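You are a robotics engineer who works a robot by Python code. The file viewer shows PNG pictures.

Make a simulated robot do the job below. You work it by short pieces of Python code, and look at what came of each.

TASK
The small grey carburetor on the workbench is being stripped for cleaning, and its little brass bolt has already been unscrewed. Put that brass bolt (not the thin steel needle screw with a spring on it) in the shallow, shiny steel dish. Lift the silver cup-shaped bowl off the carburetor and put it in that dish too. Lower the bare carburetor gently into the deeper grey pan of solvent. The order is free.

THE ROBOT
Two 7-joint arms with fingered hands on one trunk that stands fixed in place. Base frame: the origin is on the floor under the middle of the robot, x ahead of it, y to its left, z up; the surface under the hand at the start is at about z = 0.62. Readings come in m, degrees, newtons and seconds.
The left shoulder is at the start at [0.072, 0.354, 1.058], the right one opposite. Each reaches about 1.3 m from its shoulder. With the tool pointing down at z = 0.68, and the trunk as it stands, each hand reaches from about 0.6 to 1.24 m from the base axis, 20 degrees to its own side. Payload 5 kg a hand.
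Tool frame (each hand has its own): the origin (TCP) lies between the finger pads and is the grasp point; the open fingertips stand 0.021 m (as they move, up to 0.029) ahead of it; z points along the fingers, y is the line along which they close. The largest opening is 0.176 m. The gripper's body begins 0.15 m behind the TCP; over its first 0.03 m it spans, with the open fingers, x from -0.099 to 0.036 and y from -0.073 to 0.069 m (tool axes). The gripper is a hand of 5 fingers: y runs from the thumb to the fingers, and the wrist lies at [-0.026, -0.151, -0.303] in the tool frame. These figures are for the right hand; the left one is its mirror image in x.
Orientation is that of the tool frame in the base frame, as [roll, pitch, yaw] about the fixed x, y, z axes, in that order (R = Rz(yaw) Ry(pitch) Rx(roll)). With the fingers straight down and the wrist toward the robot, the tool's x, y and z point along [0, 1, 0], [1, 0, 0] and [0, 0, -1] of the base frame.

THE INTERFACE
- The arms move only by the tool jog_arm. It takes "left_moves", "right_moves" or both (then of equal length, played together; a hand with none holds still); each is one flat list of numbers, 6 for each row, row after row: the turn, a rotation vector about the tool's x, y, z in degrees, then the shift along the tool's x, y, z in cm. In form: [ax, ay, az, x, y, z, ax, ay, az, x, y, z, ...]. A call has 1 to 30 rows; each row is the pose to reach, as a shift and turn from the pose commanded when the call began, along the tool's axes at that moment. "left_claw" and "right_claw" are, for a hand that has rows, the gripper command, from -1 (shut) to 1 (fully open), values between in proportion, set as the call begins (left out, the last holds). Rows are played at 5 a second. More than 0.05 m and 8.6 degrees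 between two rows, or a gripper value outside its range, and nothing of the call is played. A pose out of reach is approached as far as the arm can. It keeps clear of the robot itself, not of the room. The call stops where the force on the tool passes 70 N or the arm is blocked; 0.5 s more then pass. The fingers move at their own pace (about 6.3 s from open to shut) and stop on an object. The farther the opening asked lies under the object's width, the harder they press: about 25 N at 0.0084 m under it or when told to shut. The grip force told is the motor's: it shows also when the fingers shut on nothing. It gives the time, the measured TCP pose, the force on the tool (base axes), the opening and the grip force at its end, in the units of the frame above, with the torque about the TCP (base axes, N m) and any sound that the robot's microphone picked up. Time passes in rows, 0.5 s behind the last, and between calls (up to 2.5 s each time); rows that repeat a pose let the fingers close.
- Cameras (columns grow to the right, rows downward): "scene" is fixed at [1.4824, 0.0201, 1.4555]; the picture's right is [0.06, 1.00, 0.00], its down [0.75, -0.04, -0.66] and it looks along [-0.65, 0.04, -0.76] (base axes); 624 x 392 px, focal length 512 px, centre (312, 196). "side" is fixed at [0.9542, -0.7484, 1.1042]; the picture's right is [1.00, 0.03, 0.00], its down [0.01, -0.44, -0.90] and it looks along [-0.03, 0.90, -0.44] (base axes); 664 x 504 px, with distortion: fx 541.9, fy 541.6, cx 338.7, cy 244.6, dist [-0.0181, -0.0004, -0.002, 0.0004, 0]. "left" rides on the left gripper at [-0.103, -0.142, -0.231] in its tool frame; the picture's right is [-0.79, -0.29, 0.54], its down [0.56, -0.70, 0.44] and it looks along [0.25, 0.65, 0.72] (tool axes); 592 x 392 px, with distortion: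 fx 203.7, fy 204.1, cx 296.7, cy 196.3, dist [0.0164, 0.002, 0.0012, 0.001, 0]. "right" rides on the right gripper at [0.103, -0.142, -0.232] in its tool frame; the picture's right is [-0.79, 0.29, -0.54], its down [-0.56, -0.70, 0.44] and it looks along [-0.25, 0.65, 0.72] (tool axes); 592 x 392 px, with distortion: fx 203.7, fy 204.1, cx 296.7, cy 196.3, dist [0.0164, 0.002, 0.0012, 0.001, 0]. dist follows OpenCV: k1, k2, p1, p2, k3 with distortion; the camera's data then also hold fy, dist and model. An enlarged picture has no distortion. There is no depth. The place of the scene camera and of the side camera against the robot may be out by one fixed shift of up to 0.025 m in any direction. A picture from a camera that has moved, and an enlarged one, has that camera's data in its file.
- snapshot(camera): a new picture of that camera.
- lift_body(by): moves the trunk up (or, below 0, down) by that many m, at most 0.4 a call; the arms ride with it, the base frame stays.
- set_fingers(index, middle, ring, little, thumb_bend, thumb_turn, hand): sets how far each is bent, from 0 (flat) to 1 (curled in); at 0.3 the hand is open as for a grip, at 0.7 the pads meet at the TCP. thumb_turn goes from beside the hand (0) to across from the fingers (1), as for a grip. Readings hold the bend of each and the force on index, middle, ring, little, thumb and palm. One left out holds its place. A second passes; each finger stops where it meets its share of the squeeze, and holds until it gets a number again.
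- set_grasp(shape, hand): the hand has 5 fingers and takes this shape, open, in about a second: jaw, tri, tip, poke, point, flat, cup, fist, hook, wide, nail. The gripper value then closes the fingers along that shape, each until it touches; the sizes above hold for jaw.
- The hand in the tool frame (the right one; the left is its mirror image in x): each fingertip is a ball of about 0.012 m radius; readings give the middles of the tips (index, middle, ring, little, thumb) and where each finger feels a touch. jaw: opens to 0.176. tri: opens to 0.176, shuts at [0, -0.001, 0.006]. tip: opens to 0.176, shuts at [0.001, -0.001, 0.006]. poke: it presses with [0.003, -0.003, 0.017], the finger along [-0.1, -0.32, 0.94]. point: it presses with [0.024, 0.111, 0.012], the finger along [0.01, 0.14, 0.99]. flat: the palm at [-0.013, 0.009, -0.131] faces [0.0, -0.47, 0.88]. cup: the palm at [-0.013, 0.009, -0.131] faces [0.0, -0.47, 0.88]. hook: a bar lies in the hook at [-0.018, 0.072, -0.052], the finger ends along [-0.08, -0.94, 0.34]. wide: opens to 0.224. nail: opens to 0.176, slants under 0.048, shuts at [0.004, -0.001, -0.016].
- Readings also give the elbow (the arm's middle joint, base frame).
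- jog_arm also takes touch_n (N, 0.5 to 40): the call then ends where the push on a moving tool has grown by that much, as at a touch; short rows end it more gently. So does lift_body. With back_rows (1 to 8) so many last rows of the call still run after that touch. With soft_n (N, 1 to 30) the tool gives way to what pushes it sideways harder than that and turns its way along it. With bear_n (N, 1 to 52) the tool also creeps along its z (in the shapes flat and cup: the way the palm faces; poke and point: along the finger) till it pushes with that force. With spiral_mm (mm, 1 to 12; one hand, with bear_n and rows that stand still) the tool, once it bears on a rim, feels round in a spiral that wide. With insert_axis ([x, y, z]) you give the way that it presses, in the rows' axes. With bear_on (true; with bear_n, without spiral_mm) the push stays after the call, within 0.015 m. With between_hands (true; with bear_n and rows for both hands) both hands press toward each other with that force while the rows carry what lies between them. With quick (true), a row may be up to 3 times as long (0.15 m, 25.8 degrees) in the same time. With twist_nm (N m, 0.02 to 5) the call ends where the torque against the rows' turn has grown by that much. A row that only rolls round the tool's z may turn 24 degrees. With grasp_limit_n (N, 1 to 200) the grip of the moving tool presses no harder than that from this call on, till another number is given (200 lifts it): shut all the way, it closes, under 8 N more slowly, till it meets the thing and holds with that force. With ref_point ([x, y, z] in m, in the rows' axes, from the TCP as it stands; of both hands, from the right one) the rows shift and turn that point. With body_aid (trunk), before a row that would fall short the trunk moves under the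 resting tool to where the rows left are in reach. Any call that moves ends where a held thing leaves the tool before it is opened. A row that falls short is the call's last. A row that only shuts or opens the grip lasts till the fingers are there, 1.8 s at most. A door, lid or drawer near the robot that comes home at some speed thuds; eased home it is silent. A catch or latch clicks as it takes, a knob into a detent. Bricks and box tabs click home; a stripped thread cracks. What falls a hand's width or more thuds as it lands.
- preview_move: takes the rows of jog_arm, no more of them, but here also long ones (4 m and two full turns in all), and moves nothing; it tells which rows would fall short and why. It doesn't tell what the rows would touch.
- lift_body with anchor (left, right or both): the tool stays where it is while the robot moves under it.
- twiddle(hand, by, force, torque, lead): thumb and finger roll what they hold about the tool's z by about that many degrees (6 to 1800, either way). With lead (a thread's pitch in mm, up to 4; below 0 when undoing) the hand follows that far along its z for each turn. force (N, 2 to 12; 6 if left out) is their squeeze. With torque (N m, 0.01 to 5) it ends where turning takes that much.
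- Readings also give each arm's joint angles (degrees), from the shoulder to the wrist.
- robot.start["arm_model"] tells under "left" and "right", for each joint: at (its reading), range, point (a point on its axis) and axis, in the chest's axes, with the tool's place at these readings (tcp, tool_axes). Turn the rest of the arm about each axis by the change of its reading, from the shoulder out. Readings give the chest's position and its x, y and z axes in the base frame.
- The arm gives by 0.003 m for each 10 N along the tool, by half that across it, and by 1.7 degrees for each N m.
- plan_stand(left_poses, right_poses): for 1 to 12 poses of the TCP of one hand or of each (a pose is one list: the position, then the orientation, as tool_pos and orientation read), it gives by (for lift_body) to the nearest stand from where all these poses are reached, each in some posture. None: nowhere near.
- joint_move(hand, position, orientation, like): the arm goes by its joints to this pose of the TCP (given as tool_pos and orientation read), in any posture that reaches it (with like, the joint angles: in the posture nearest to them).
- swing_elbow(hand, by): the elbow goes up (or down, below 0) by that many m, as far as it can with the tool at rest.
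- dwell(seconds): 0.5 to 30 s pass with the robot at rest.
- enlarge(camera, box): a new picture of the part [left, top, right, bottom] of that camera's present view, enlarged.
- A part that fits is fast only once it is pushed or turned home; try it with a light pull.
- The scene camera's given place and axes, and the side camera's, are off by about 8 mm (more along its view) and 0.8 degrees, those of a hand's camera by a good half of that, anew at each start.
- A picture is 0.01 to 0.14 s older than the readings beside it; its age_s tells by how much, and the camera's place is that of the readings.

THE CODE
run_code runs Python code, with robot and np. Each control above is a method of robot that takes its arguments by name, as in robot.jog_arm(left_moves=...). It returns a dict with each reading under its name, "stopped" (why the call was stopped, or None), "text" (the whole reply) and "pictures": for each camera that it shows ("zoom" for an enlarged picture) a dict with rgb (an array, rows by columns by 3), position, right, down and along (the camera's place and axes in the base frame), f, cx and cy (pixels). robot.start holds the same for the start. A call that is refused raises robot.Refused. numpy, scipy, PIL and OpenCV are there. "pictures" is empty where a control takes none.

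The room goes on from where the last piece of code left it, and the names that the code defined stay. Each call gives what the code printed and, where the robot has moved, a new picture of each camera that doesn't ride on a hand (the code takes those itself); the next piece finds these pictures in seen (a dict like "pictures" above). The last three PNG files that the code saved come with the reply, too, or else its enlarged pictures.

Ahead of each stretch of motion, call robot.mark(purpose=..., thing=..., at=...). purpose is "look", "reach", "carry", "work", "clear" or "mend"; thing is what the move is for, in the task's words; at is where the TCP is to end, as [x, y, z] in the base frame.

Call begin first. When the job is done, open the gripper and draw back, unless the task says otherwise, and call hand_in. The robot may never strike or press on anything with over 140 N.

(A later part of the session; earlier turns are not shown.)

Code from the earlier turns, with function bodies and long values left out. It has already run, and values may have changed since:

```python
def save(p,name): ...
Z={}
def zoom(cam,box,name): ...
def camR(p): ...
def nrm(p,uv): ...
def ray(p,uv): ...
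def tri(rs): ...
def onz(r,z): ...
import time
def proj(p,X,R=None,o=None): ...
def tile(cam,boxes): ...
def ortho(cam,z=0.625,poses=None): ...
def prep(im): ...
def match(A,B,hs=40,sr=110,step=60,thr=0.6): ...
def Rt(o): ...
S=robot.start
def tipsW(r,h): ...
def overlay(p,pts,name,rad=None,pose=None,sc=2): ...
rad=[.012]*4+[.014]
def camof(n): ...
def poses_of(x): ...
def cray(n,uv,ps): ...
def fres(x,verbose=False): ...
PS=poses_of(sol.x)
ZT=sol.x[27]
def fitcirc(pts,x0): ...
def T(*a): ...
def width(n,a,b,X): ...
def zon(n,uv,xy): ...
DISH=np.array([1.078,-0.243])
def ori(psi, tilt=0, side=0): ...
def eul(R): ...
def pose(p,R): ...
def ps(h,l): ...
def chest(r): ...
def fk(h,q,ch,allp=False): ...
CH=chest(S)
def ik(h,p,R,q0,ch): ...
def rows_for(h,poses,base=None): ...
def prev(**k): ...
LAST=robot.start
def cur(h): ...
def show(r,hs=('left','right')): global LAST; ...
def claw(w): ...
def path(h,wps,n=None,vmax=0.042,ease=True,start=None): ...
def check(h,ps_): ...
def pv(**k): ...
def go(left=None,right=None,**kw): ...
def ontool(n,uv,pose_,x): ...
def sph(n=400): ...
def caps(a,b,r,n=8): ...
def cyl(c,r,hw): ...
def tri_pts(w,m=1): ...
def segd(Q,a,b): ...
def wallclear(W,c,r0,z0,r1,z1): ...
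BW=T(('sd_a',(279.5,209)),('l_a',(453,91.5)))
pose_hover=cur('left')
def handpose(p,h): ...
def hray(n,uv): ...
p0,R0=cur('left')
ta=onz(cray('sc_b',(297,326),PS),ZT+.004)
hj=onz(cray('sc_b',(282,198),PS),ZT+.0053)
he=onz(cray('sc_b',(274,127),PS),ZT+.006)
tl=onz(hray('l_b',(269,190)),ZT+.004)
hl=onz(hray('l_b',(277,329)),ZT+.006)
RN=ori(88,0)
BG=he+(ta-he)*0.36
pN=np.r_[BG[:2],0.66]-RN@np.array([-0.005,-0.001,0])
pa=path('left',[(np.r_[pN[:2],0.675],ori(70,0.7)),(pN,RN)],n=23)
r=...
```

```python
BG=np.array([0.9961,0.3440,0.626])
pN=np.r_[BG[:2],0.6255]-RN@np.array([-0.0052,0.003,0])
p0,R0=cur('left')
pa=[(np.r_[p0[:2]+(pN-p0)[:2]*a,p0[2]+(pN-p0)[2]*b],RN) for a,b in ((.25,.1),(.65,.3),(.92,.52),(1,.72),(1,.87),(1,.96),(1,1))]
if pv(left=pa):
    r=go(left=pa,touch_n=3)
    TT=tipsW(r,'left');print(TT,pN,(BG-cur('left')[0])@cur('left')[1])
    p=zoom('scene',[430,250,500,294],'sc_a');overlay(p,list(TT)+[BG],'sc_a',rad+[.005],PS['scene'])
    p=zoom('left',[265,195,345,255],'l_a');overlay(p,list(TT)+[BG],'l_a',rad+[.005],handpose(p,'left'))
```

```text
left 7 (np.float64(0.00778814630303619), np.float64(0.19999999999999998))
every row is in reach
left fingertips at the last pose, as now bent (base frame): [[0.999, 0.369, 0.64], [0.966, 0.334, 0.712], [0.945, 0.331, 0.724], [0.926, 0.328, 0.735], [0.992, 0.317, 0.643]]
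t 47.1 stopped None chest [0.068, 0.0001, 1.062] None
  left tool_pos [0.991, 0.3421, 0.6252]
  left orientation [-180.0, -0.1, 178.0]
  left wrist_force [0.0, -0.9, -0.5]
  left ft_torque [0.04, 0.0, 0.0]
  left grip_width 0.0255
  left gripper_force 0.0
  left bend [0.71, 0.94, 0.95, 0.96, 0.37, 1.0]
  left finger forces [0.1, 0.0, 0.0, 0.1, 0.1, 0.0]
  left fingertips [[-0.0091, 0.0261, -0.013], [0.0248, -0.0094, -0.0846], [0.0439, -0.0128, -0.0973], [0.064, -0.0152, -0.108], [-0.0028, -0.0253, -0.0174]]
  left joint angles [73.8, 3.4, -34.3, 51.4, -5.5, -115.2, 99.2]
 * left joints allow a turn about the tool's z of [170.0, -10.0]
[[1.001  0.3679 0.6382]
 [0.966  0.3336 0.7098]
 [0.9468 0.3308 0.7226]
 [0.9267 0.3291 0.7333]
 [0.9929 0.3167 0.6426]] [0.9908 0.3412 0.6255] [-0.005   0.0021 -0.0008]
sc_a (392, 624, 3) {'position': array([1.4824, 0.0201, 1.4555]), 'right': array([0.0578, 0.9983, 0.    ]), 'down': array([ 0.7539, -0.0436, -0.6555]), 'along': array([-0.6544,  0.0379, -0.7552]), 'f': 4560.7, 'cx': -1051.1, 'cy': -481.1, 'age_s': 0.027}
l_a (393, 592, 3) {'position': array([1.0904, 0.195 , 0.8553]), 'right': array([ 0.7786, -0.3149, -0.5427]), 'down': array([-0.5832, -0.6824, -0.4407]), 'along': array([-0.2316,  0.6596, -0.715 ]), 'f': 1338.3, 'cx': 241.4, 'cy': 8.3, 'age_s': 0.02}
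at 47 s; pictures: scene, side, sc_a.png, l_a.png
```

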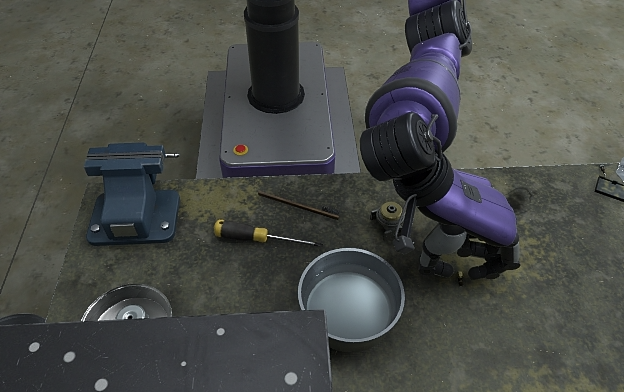

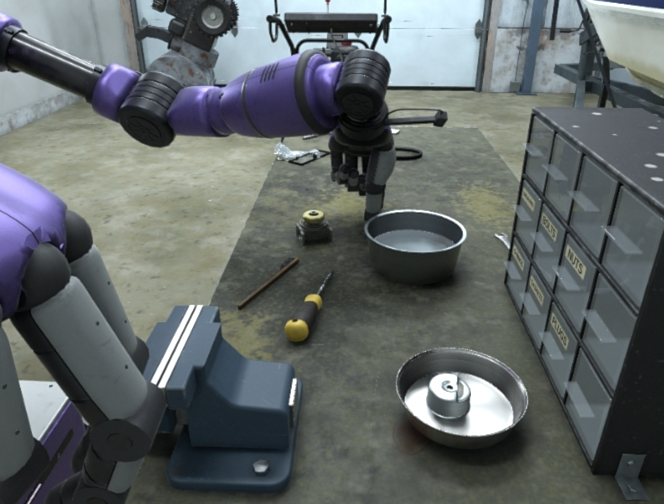

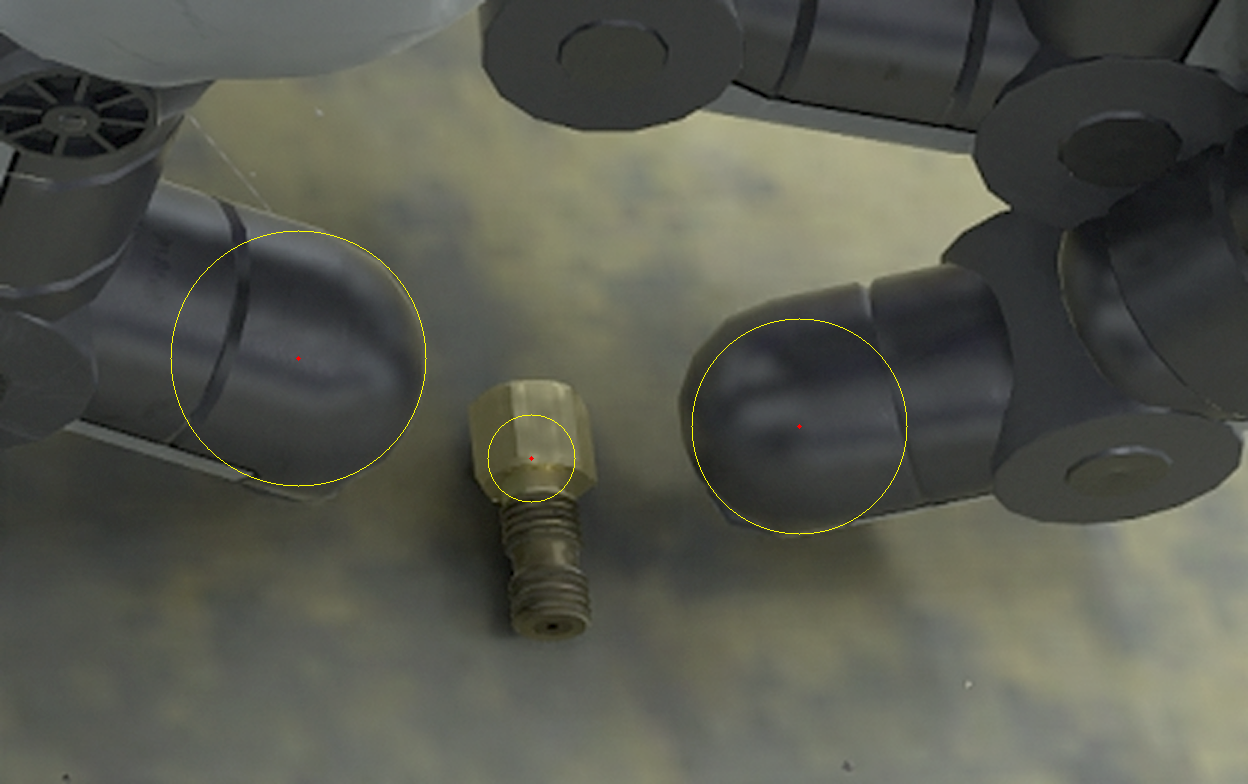

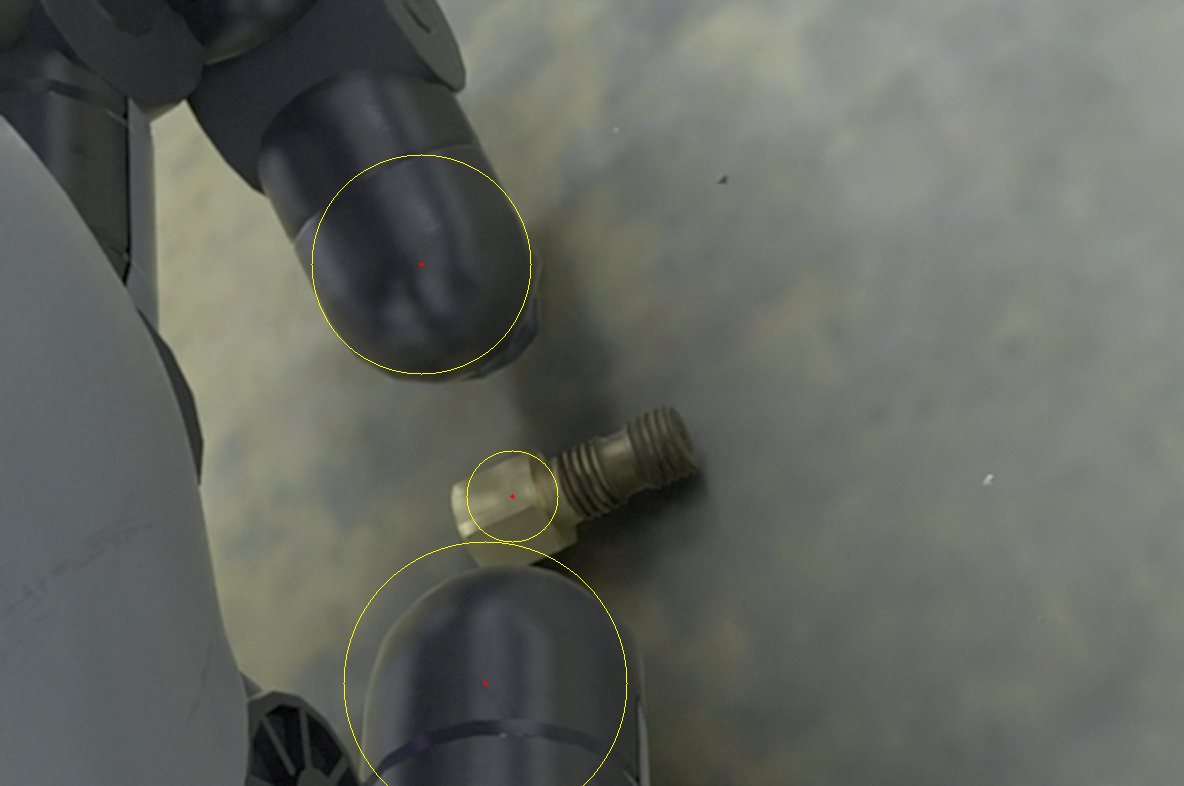

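```python
r=robot.jog_arm(left_moves=[0.]*6*3,bear_n=3);show(r,['left'])
if r['left_tool_pos'][2]<0.6235 or max(r['left_finger forces'])>0.8:
    r=robot.jog_arm(left_moves=[0.]*6,left_claw=-1,grasp_limit_n=5,bear_n=3);show(r,['left'])
TT=tipsW(r,'left');print(TT)
p=zoom('scene',[430,250,500,294],'sc_a');overlay(p,[],'sc_a')
p=zoom('left',[265,195,345,255],'l_a');overlay(p,[],'l_a')
```

```text
t 48.0 stopped None chest [0.068, 0.0003, 1.062] None
  left tool_pos [0.9908, 0.3418, 0.6217]
  left orientation [-180.0, -0.1, 178.0]
  left wrist_force [-0.6, -0.5, -0.2]
  left ft_torque [-0.03, -0.03, -0.02]
  left grip_width 0.0257
  left gripper_force 0.1
  left bend [0.71, 0.94, 0.95, 0.96, 0.37, 1.0]
  left finger forces [0.1, 0.1, 0.1, 0.1, 0.1, 0.1]
  left fingertips [[-0.0091, 0.0261, -0.013], [0.0248, -0.0094, -0.0846], [0.0449, -0.0129, -0.096], [0.064, -0.0152, -0.108], [-0.0028, -0.0253, -0.0174]]
  left joint angles [73.6, 3.3, -34.3, 51.3, -5.6, -115.0, 99.3]
 * left_mean force [0.41, 0.03, -0.16]
 * right_mean force [-0.29, -0.16, -0.24]
 * left joints allow a turn about the tool's z of [170.0, -10.0]
t 50.0 stopped None chest [0.0681, 0.0002, 1.0619] None
  left tool_pos [0.9886, 0.341, 0.6216]
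  left orientation [-180.0, 0.0, 178.0]
  left wrist_force [0.2, 0.8, 0.1]
  left ft_torque [0.0, 0.04, 0.05]
  left grip_width 0.0014
  left gripper_force 4.8
  left bend [0.74, 0.95, 0.96, 0.98, 0.4, 1.0]
  left finger forces [4.7, 0.0, 0.0, 0.0, 5.0, 0.0]
  left fingertips [[-0.0089, 0.0117, -0.0147], [0.0187, -0.0072, -0.0882], [0.0434, -0.013, -0.1002], [0.0637, -0.013, -0.1111], [-0.0033, -0.0146, -0.0172]]
  left joint angles [73.5, 3.4, -34.3, 51.5, -5.6, -115.0, 99.4]
 * left_touch [[-0.0044, 0.0036, -0.0067], None, None, None, [-0.0027, -0.0054, -0.0055]]
 * left joints allow a turn about the tool's z of [170.0, -10.0]
[[0.9979 0.3524 0.6363]
 [0.9697 0.3345 0.7098]
 [0.9448 0.3295 0.7218]
 [0.9245 0.3302 0.7327]
 [0.9914 0.3263 0.6388]]
sc_a (392, 624, 3) {'position': array([1.4824, 0.0201, 1.4555]), 'right': array([0.0578, 0.9983, 0.    ]), 'down': array([ 0.7539, -0.0436, -0.6555]), 'along': array([-0.6544,  0.0379, -0.7552]), 'f': 4560.7, 'cx': -1051.1, 'cy': -481.1, 'age_s': 0.023}
l_a (393, 592, 3) {'position': array([1.0886, 0.1949, 0.8511]), 'right': array([ 0.7794, -0.3158, -0.5412]), 'down': array([-0.5833, -0.6814, -0.4423]), 'along': array([-0.2291,  0.6603, -0.7152]), 'f': 1338.3, 'cx': 241.4, 'cy': 8.3, 'age_s': 0.016}
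at 50 s; pictures: scene, side, sc_a.png, l_a.png
```

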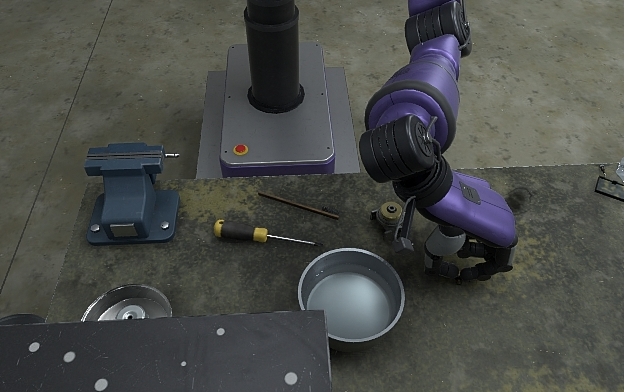

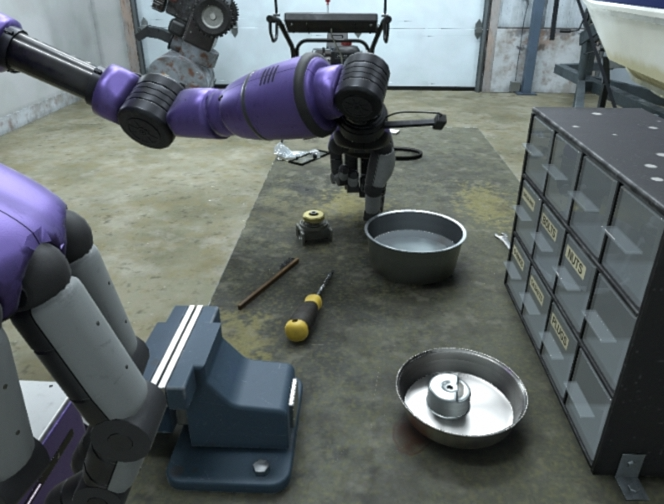

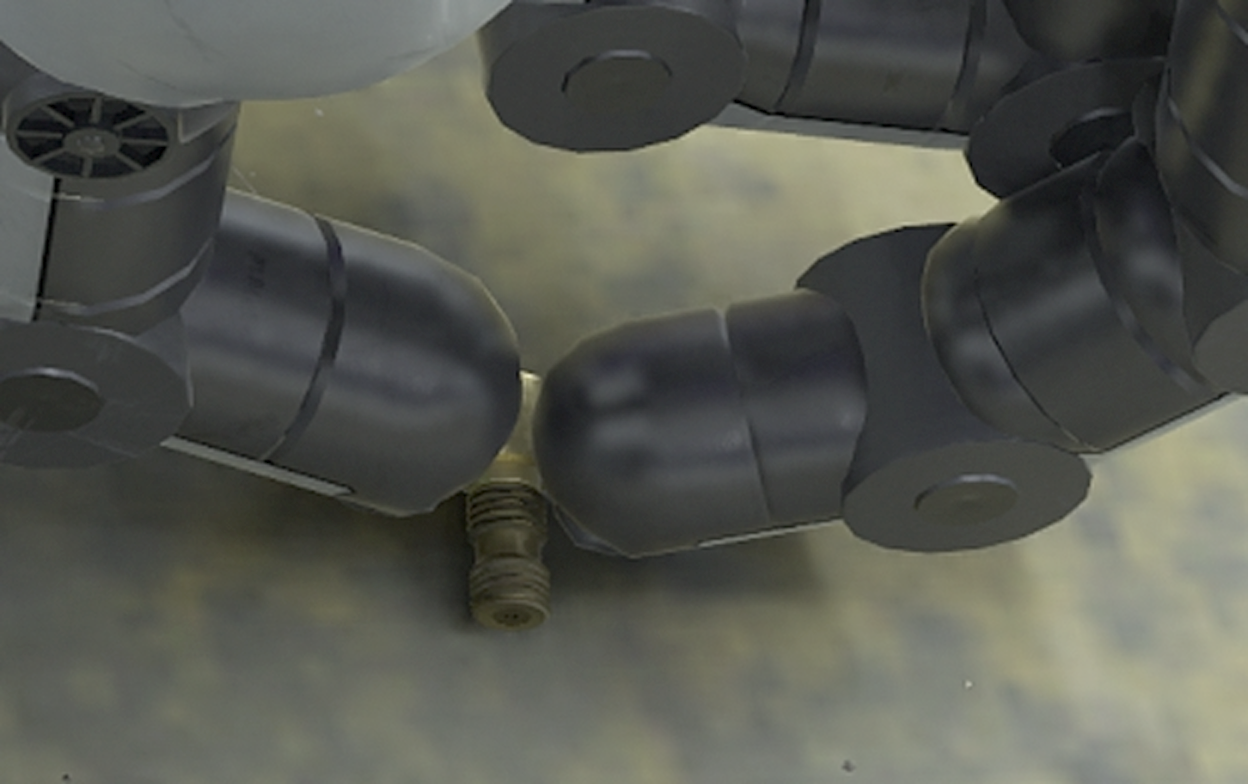

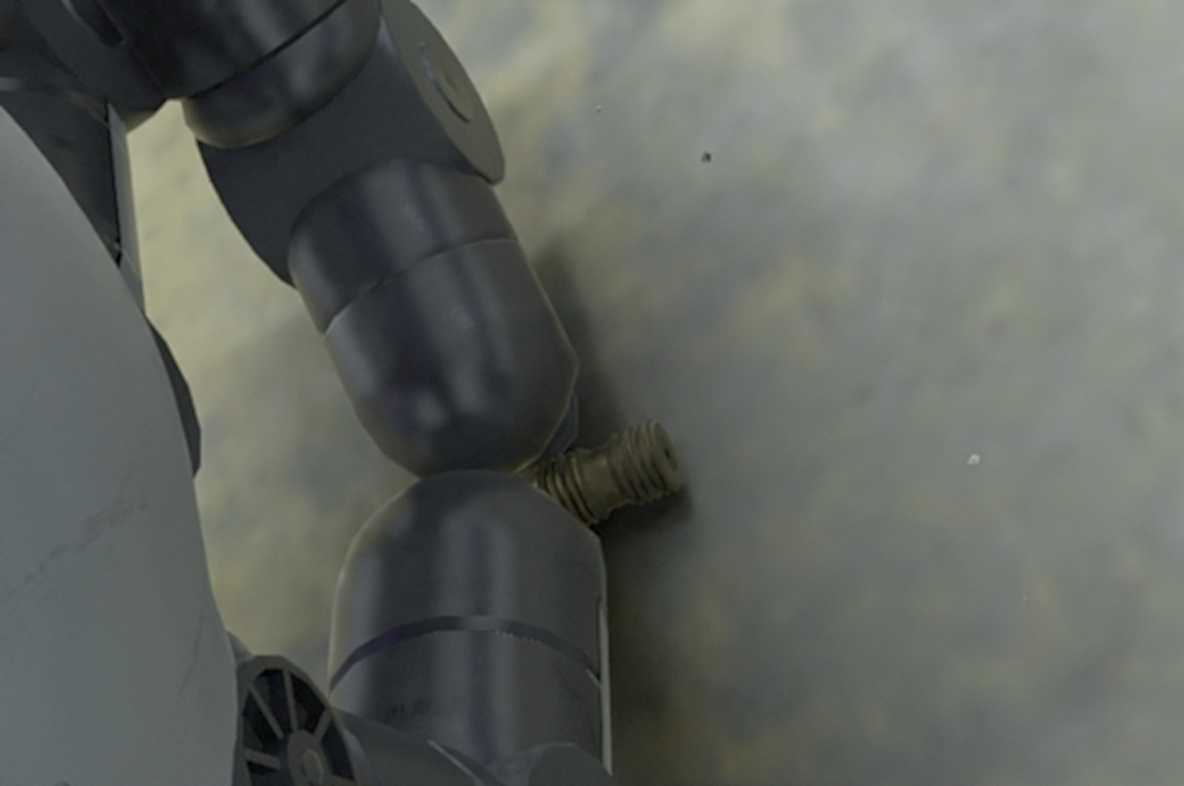

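```python
robot.mark(purpose='carry',thing='little brass bolt',at=[1.095,-0.21,0.665])
p0,R0=cur('left')
r=go(left=[(p0+[0,0,dz],R0) for dz in (0.004,0.012,0.020,0.028,0.036)])
TT=tipsW(r,'left');print(TT)
p=zoom('scene',[415,225,535,300],'sc_a');overlay(p,[],'sc_a')
p=zoom('left',[265,195,345,255],'l_a');overlay(p,[],'l_a')
p=zoom('side',[350,180,410,225],'sd_a');overlay(p,[],'sd_a')
```

```text
t 51.9 stopped None chest [0.068, 0.0002, 1.062] None
  left tool_pos [0.9914, 0.3421, 0.6575]
  left orientation [-180.0, 0.0, 178.0]
  left wrist_force [0.3, 0.0, 0.1]
  left ft_torque [0.04, 0.01, 0.03]
  left grip_width 0.0011
  left gripper_force 4.9
  left bend [0.74, 1.0, 1.0, 1.0, 0.4, 1.0]
  left finger forces [5.0, 0.0, 0.0, 0.0, 5.2, 0.0]
  left fingertips [[-0.0049, 0.0134, -0.0152], [0.0156, -0.0053, -0.1004], [0.0436, -0.0095, -0.1116], [0.0637, -0.0111, -0.1216], [-0.0012, -0.0152, -0.0177]]
  left joint angles [75.2, 3.5, -33.8, 52.7, -5.8, -117.4, 97.8]
 * left_touch [[-0.0017, 0.0045, -0.0074], None, None, None, [0.0002, -0.0052, -0.0057]]
 * left joints allow a turn about the tool's z of [170.0, -20.0]
[[0.9968 0.3553 0.6727]
 [0.9756 0.3373 0.7579]
 [0.9475 0.3341 0.7691]
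 [0.9274 0.3332 0.7791]
 [0.9921 0.3269 0.6752]]
sc_a (392, 624, 3) {'position': array([1.4824, 0.0201, 1.4555]), 'right': array([0.0578, 0.9983, 0.    ]), 'down': array([ 0.7539, -0.0436, -0.6555]), 'along': array([-0.6544,  0.0379, -0.7552]), 'f': 2661.9, 'cx': -535.6, 'cy': -149.8, 'age_s': 0.031}
l_a (393, 592, 3) {'position': array([1.0894, 0.1962, 0.8878]), 'right': array([ 0.7802, -0.3153, -0.5403]), 'down': array([-0.582 , -0.6826, -0.442 ]), 'along': array([-0.2295,  0.6592, -0.7161]), 'f': 1338.3, 'cx': 241.4, 'cy': 8.3, 'age_s': 0.025}
sd_a (504, 664, 3) {'position': array([ 0.9542, -0.7484,  1.1042]), 'right': array([0.9995, 0.0316, 0.    ]), 'down': array([ 0.0139, -0.4395, -0.8981]), 'along': array([-0.0284,  0.8977, -0.4398]), 'f': 5990.7, 'cx': -124.5, 'cy': 717.4, 'age_s': 0.032}
at 52 s; pictures: scene, side, sc_a.png, l_a.png, sd_a.png
```

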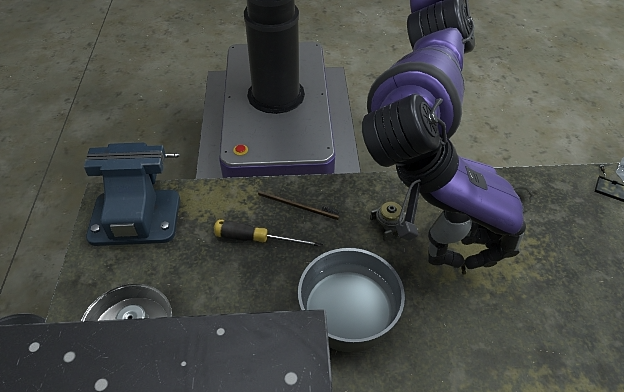

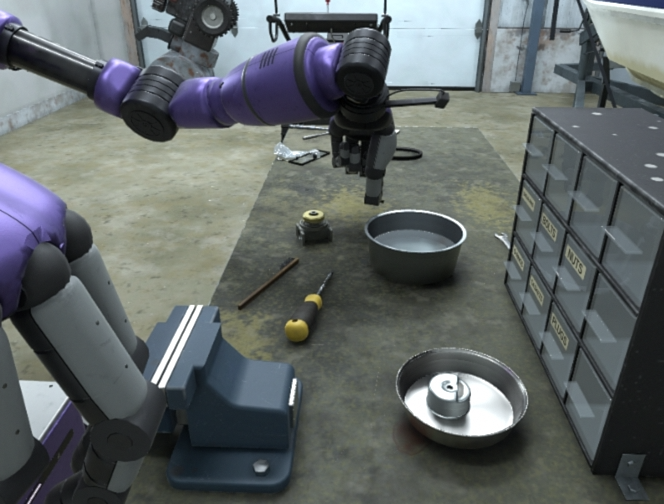

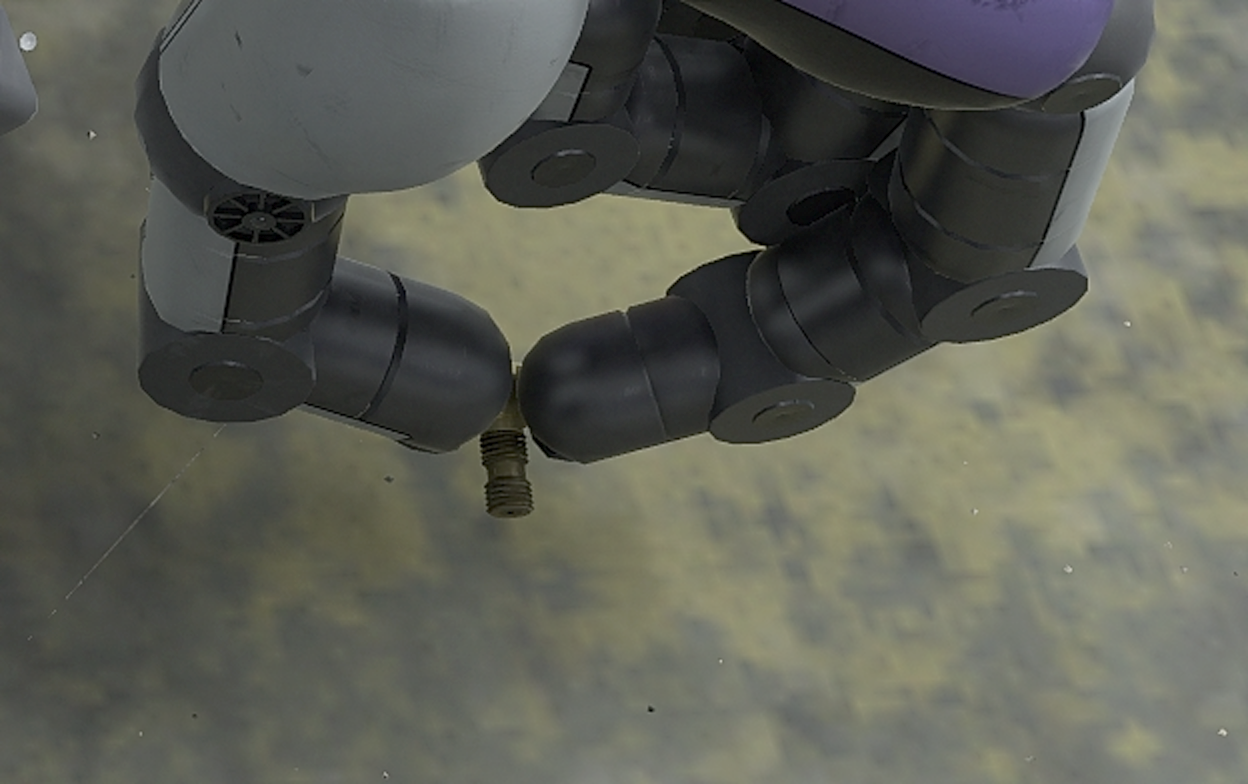

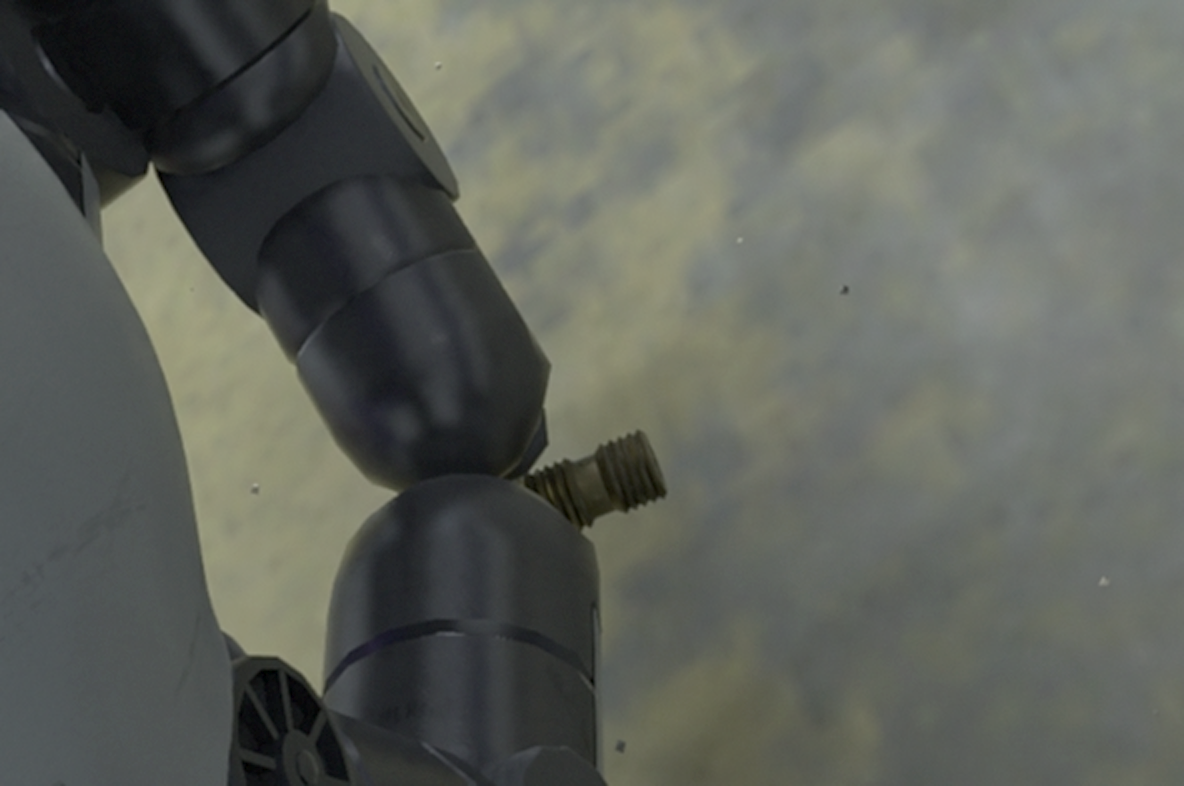

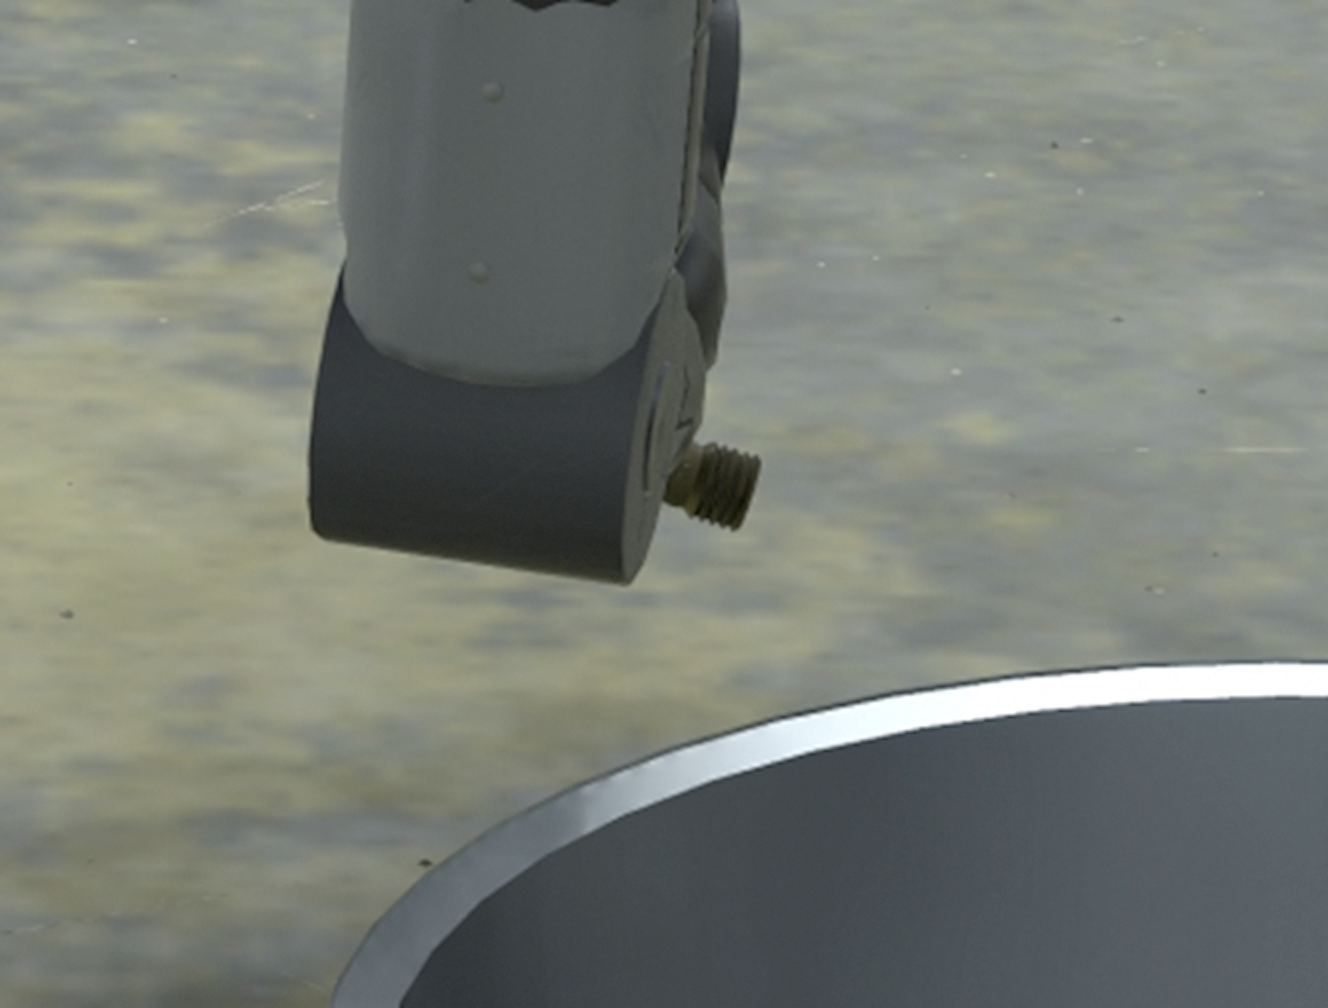

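```python
p0,R0=cur('left')
def h2(uv): return ((uv[0]+.5)/2-.5,(uv[1]+.5)/2-.5)
def tt(*a):
    X,e=tri([(hray(n,h2(uv)) if n[0] in 'lr' else cray(n,h2(uv),PS)) for n,uv in a]);return (X-p0)@R0,e
print('tIP',tt(('sc_a',(226,379)),('sd_a',(655,422))))
print('iDIP',tt(('sc_a',(785,413)),('l_a',(402,100))))
print('iPIP',ontool('sc_a',h2((1006,306)),(p0,R0),-.027))
print('tail',tt(('sc_a',(511,510)),('sd_a',(752,493)),('l_a',(655,463))))
print('tball',tt(('sc_a',(436,365)),('l_a',(465,615))))
print('iball',tt(('sc_a',(591,391)),('l_a',(420,378))))
print('tMP',ontool('sc_a',h2((260,218)),(p0,R0),-.022))
```

```text
tIP (array([-0.0104, -0.0533, -0.0272]), [0.0, 0.0])
iDIP (array([-0.0156,  0.0419, -0.0211]), [0.6, 0.6])
iPIP [-0.027   0.0617 -0.0706]
tail (array([-0.0204, -0.0012,  0.0005]), [0.8, 0.2, 0.8])
tball (array([ 0.0015, -0.012 , -0.011 ]), [0.9, 0.9])
iball (array([-0.0042,  0.0138, -0.0129]), [0.4, 0.4])
tMP [-0.022  -0.0623 -0.091 ]
at 52 s; pictures: none, as the robot has not moved
```

```python
SP=sph(120)
def nail_pts(w):
    d=w/2
    return np.vstack([caps([-.001,-.0145-d,-.016],[.004,-.052-d,-.028],.014,6),cyl([.004,-.052-d,-.028],.0148,.016),caps([.004,-.052-d,-.028],[-.004,-.062-.6*d,-.091],.016,5),
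        caps([-.005,.0135+d,-.014],[-.003,.042+d,-.023],.0125,6),cyl([-.003,.042+d,-.023],.013,.014),caps([-.003,.042+d,-.023],[-.012,.062+.7*d,-.066],.013,5),
        caps([-.001,-.007-d,-.002],[-.001,-.02-d,-.002],.002,3),caps([-.005,.006+d,-.001],[-.005,.02+d,-.001],.002,3),caps([.001,0,-.005],[-.019,-.001,0],.0045,4)])
NP_=np.vstack([nail_pts(0.0),nail_pts(0.013)]);BWc=BW[0][:2];ZF=0.635
def bowlclear(W):
    rr=np.linalg.norm(W[:,:2]-BWc,axis=1)
    def cy(r,zt,c=0):
        a=rr-r+c;b=W[:,2]-zt+c;return (np.hypot(np.maximum(a,0),np.maximum(b,0))+np.minimum(np.maximum(a,b),0)-c).min()
    return min(cy(.025,.662,.002),cy(.028,.638))
def clr(p,R,P=NP_):
    W=p+P@R.T;return min(wallclear(W,DISH,.0625,.633,.0715,.662),bowlclear(W),W[:,2].min()-ZF)
from scipy.optimize import minimize
t0=time.time();best=[]
for psi in (-40,-25,-10):
    for tilt in (10,15,20):
        for side in (-10,0):
            R=ori(psi,tilt,side);out=None
            x0=DISH+0.036*R[:2,0]+0.012*R[:2,1]
            for z in np.arange(.678,.645,-.003):
                bb=None
                for xs in (x0,DISH+0.036*R[:2,0]+0.02*R[:2,1]):
                    s=minimize(lambda x:-clr(np.r_[x,z],R)+max(0,np.linalg.norm(x-DISH)-.05)+max(0,.042-np.linalg.norm(x-.008*R[:2,0]-BWc)),xs,method='Nelder-Mead',options=dict(initial_simplex=xs+np.array([[0,0],[.004,0],[0,.004]]),xatol=3e-4,fatol=1e-4))
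                    if bb is None or s.fun<bb.fun: bb=s
                if -bb.fun<0.0025: break
                x0=bb.x;out=(np.r_[bb.x,z],-bb.fun)
            if out is not None:
                q,e=ik('left',out[0],R,np.array(S['left_joint angles']),CH)
                print(psi,tilt,side,out[0],round(out[1],4),q.round(0),round(e,1))
print(time.time()-t0)
```

```text
-40 10 -10 [ 1.1247 -0.2411  0.657 ] 0.0036 [ 92. -19. -86.   9. 107. -31. -22.] 59.8
-40 10 0 [ 1.1252 -0.2374  0.654 ] 0.0027 [ 92. -22. -93.   9.  99. -29. -15.] 48.0
-40 15 -10 [ 1.128  -0.2427  0.66  ] 0.0031 [ 91. -19. -84.   9. 109. -28. -28.] 49.7
-40 15 0 [ 1.1275 -0.2391  0.657 ] 0.0026 [ 91. -21. -88.   9.  97. -26. -18.] 36.1
-40 20 -10 [ 1.1279 -0.2431  0.666 ] 0.0033 [ 90. -19. -82.   9. 114. -26. -35.] 37.6
-40 20 0 [ 1.1279 -0.2395  0.663 ] 0.0026 [ 90. -21. -83.   9.  96. -23. -23.] 23.0
-25 10 -10 [ 1.1233 -0.2283  0.66  ] 0.0044 [ 91. -21. -80.   9.  81. -31.   5.] 35.3
-25 10 0 [ 1.1232 -0.2234  0.657 ] 0.0027 [ 92. -23. -90.  10.  73. -32.  16.] 33.0
-25 15 -10 [ 1.1258 -0.2285  0.663 ] 0.0031 [ 91. -21. -83.   9.  84. -27.   3.] 22.7
-25 15 0 [ 1.1243 -0.2241  0.663 ] 0.003 [ 92. -23. -90.  10.  70. -29.  18.] 18.4
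-25 20 -10 [ 1.1256 -0.229   0.669 ] 0.0034 [ 89. -21. -63.   9.  66. -24.  -1.] 8.6
-25 20 0 [ 1.1241 -0.2247  0.669 ] 0.0033 [ 91. -23. -89.  10.  66. -25.  20.] 3.5
-10 10 -10 [ 1.1188 -0.2157  0.66  ] 0.0037 [ 92. -23. -90.  10.  68. -34.  36.] 19.1
-10 10 0 [ 1.1156 -0.2111  0.66  ] 0.0033 [ 93. -23. -90.  15.  53. -40.  44.] 26.8
-10 15 -10 [ 1.1196 -0.2163  0.666 ] 0.0041 [ 92. -23. -90.  10.  62. -31.  39.] 5.1
-10 15 0 [ 1.117  -0.2117  0.666 ] 0.0039 [ 92. -23. -90.  16.  46. -39.  49.] 13.7
-10 20 -10 [ 1.1116 -0.221   0.672 ] 0.0045 [ 79. -20. -41.  29.   6. -39.  39.] 0.0
-10 20 0 [ 1.1075 -0.2177  0.672 ] 0.0044 [ 84. -23. -57.  22.   8. -43.  49.] 0.0
16.673892974853516
at 52 s; pictures: none, as the robot has not moved
```

```python
SH=np.array([0.072,0.354,1.058]);t0=time.time();cands=[]
def minz(xy,R,m=0.003):
    lo,hi=.645,.70
    for _ in range(6):
        z=(lo+hi)/2
        if clr(np.r_[xy,z],R,NP_[::2])>m: hi=z
        else: lo=z
    return hi
for psi in (-50,-35,-20,-5,10):
  for tilt in (0,5,10,15,20):
    for side in (-25,-12,0,12):
        R=ori(psi,tilt,side)
        for az in range(0,121,15):
            for rr in (.036,.044,.052):
                b=DISH+rr*np.array([np.cos(np.radians(az)),np.sin(np.radians(az))])
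                if np.linalg.norm(b-BWc)<.043: continue
                xy=b+.007*R[:2,0]
                w=np.r_[xy,.665]+R@np.array([.026,-.151,-.303])-SH
                if np.linalg.norm(w)>.945 or np.degrees(np.arcsin(-w[1]/np.linalg.norm(w)))>29: continue
                z=minz(xy,R);cands.append((z,psi,tilt,side,az,rr,*xy,np.linalg.norm(w),np.degrees(np.arcsin(-w[1]/np.linalg.norm(w)))))
cands.sort();print(len(cands),time.time()-t0)
for c in cands[:25]:
    R=ori(*c[1:4]);p=np.r_[c[6:8],c[0]]
    r=robot.preview_move(left_moves=rows_for('left',[([0.96,.3,.76],ori(60)),([0.98,0.0,.78],ori(10,10)),(p+[0,0,.05],R),(p,R)],cur('left')))
    print(np.array(c).round(4),r['text'].split('\n')[0][:110])
```

```text
157 0.7344472408294678
[  0.6622  10.       0.     -25.      90.       0.052    1.0769  -0.1848   0.9371  26.3307] every row is in reach
[  0.6639  10.       0.     -25.     105.       0.052    1.0634  -0.1865   0.926   26.7939] every row is in reach
[  0.6639  10.       5.     -25.      75.       0.052    1.0906  -0.1865   0.9343  26.8007] every row is in reach
[  0.6648  -5.       0.     -25.     105.       0.052    1.0651  -0.1865   0.9438  23.493 ] every row is in reach
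[  0.6648  -5.       0.     -25.     120.       0.052    1.0526  -0.1916   0.9346  24.0881] every row is in reach
[  0.6648  10.       0.     -25.     120.       0.052    1.0509  -0.1917   0.9174  27.4322] every row is in reach
[  0.6648  10.       5.     -25.      90.       0.052    1.0772  -0.1847   0.9217  27.0739] every row is in reach
[  0.6656  -5.       5.     -25.      90.       0.052    1.0788  -0.1847   0.9366  23.4378] every row is in reach
[  0.6656  10.       5.     -25.     105.       0.052    1.0637  -0.1865   0.9107  27.5524] every row is in reach
[  0.6656  10.      10.     -25.      45.       0.044    1.1085  -0.2056   0.9449  28.028 ] every row is in reach
[  0.6665  -5.      10.     -12.      90.       0.052    1.0788  -0.1842   0.9332  27.6276] every row is in reach
[  0.6665  10.       5.     -25.      75.       0.044    1.0885  -0.1942   0.936   27.2792] every row is in reach
[  0.6673  -5.       5.     -25.     105.       0.052    1.0654  -0.1865   0.9252  23.8652] every row is in reach
[  0.6673  -5.       5.     -25.     120.       0.052    1.0528  -0.1917   0.916   24.4751] every row is in reach
[  0.6673  -5.       5.     -12.     105.       0.052    1.0653  -0.186    0.9413  27.6293] every row is in reach
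[  0.6673  -5.       5.     -12.     120.       0.052    1.0527  -0.1912   0.9328  28.2657] every row is in reach
[  0.6673  10.       5.     -25.     120.       0.052    1.0512  -0.1917   0.9023  28.2073] every row is in reach
[  0.6682 -20.      15.       0.      75.       0.044    1.0918  -0.1939   0.9424  28.3013] every row is in reach
[  0.6682 -20.      15.       0.      75.       0.052    1.0939  -0.1862   0.9405  27.8279] every row is in reach
[  0.6691 -35.      15.      12.      75.       0.044    1.093   -0.1947   0.9429  28.5752] every row is in reach
[  0.6691  -5.      10.     -25.      75.       0.044    1.0905  -0.1942   0.9339  24.0257] every row is in reach
[  0.6691  -5.      10.     -25.      75.       0.052    1.0925  -0.1865   0.9326  23.5412] every row is in reach
[  0.6691  -5.      10.     -25.      90.       0.052    1.0791  -0.1847   0.9198  23.7689] every row is in reach
[  0.6691  10.      10.     -25.      45.       0.036    1.1029  -0.2112   0.9427  28.4901] every row is in reach
[  0.6691  10.      10.     -25.      75.       0.052    1.0909  -0.1864   0.9207  27.4845] every row is in reach
at 52 s; pictures: scene, side
```

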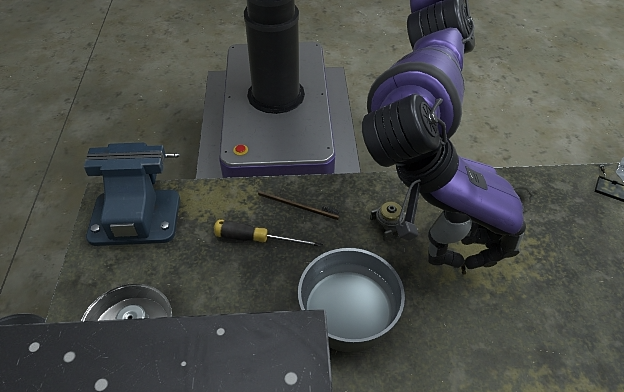

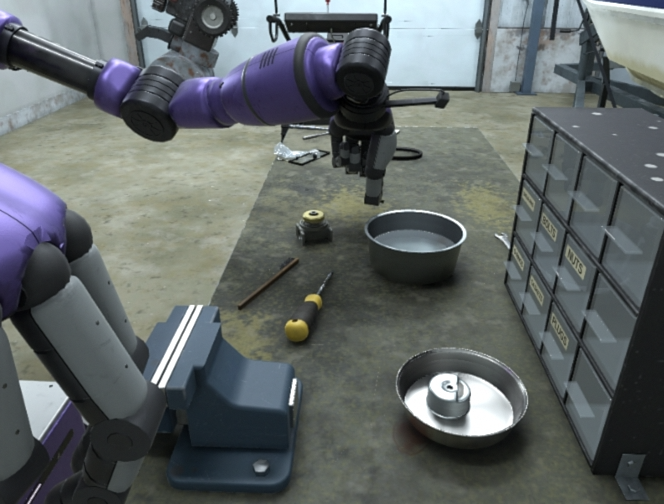

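```python
RR=ori(-18,15,-4);pR=np.array([1.093,-0.196,0.668]);print(minz(pR[:2],RR),clr(pR,RR))
robot.mark(purpose='carry',thing='little brass bolt',at=[float(v) for v in pR])
pa=path('left',[([0.985,0.336,0.70],ori(80)),([0.955,0.25,0.75],ori(55,1)),([0.935,0.12,0.765],ori(27,6,-1)),([0.985,-0.06,0.755],ori(-3,12,-3)),([1.078,-0.181,0.715],ori(-17,15,-4)),(pR+[0,0,0.014],RR)],n=27)
if pv(left=pa):
    r=go(left=pa);print(r['left_elbow'])
    TT=tipsW(r,'left');print(TT)
    p=zoom('side',[370,270,570,450],'sd_a');overlay(p,list(TT),'sd_a',rad,PS['side'])
    p=zoom('left',[240,175,400,295],'l_a');overlay(p,[],'l_a')
    p=zoom('scene',[70,250,220,335],'sc_a');overlay(p,[],'sc_a')
```

```text
0.6682031249999999 0.0032042614460861033
left 27 (np.float64(0.03768935252262734), np.float64(5.9253646489980065))
every row is in reach
left fingertips at the last pose, as now bent (base frame): [[1.1, -0.203, 0.698], [1.071, -0.167, 0.774], [1.074, -0.136, 0.783], [1.077, -0.115, 0.79], [1.075, -0.191, 0.693]]
t 58.4 stopped None chest [0.068, -0.0, 1.0621] None
  left tool_pos [1.0922, -0.1978, 0.68]
  left orientation [165.5, 3.7, 71.1]
  left wrist_force [0.3, 0.2, 0.1]
  left ft_torque [0.05, 0.05, 0.02]
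  left grip_width 0.0003
  left gripper_force 5.1
  left bend [0.74, 1.0, 1.0, 1.0, 0.4, 1.0]
  left finger forces [4.6, 0.0, 0.0, 0.1, 4.9, 0.0]
  left fingertips [[-0.0049, 0.0134, -0.0152], [0.0156, -0.0053, -0.1004], [0.0436, -0.0095, -0.1116], [0.0646, -0.0111, -0.1213], [-0.0019, -0.015, -0.0161]]
  left joint angles [91.6, -9.5, -83.5, 39.4, 45.3, -42.7, 46.2]
 * left_touch [[-0.0012, 0.0046, -0.0063], None, None, None, [0.0012, -0.0044, -0.007]]
 * left joints allow a turn about the tool's z of [10.0, -30.0]
[0.5531, 0.2343, 0.9766]
[[ 1.0997 -0.2043  0.6983]
 [ 1.0706 -0.1674  0.7747]
 [ 1.0734 -0.1382  0.7826]
 [ 1.0766 -0.1165  0.7902]
 [ 1.0743 -0.1929  0.6919]]
sd_a (504, 664, 3) {'position': array([ 0.9542, -0.7484,  1.1042]), 'right': array([0.9995, 0.0316, 0.    ]), 'down': array([ 0.0139, -0.4395, -0.8981]), 'along': array([-0.0284,  0.8977, -0.4398]), 'f': 1502.1, 'cx': -34.4, 'cy': -70.7, 'age_s': 0.038}
l_a (393, 592, 3) {'position': array([ 0.8784, -0.2204,  0.874 ]), 'right': array([-0.4027, -0.7369, -0.543 ]), 'down': array([-0.3694,  0.6736, -0.6402]), 'along': array([ 0.8375, -0.0573, -0.5434]), 'f': 670.5, 'cx': 220.1, 'cy': 70.0, 'age_s': 0.03}
sc_a (392, 624, 3) {'position': array([1.4824, 0.0201, 1.4555]), 'right': array([0.0578, 0.9983, 0.    ]), 'down': array([ 0.7539, -0.0436, -0.6555]), 'along': array([-0.6544,  0.0379, -0.7552]), 'f': 2129.5, 'cx': 1006.7, 'cy': -205.4, 'age_s': 0.036}
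at 58 s; pictures: scene, side, sd_a.png, l_a.png, sc_a.png
```

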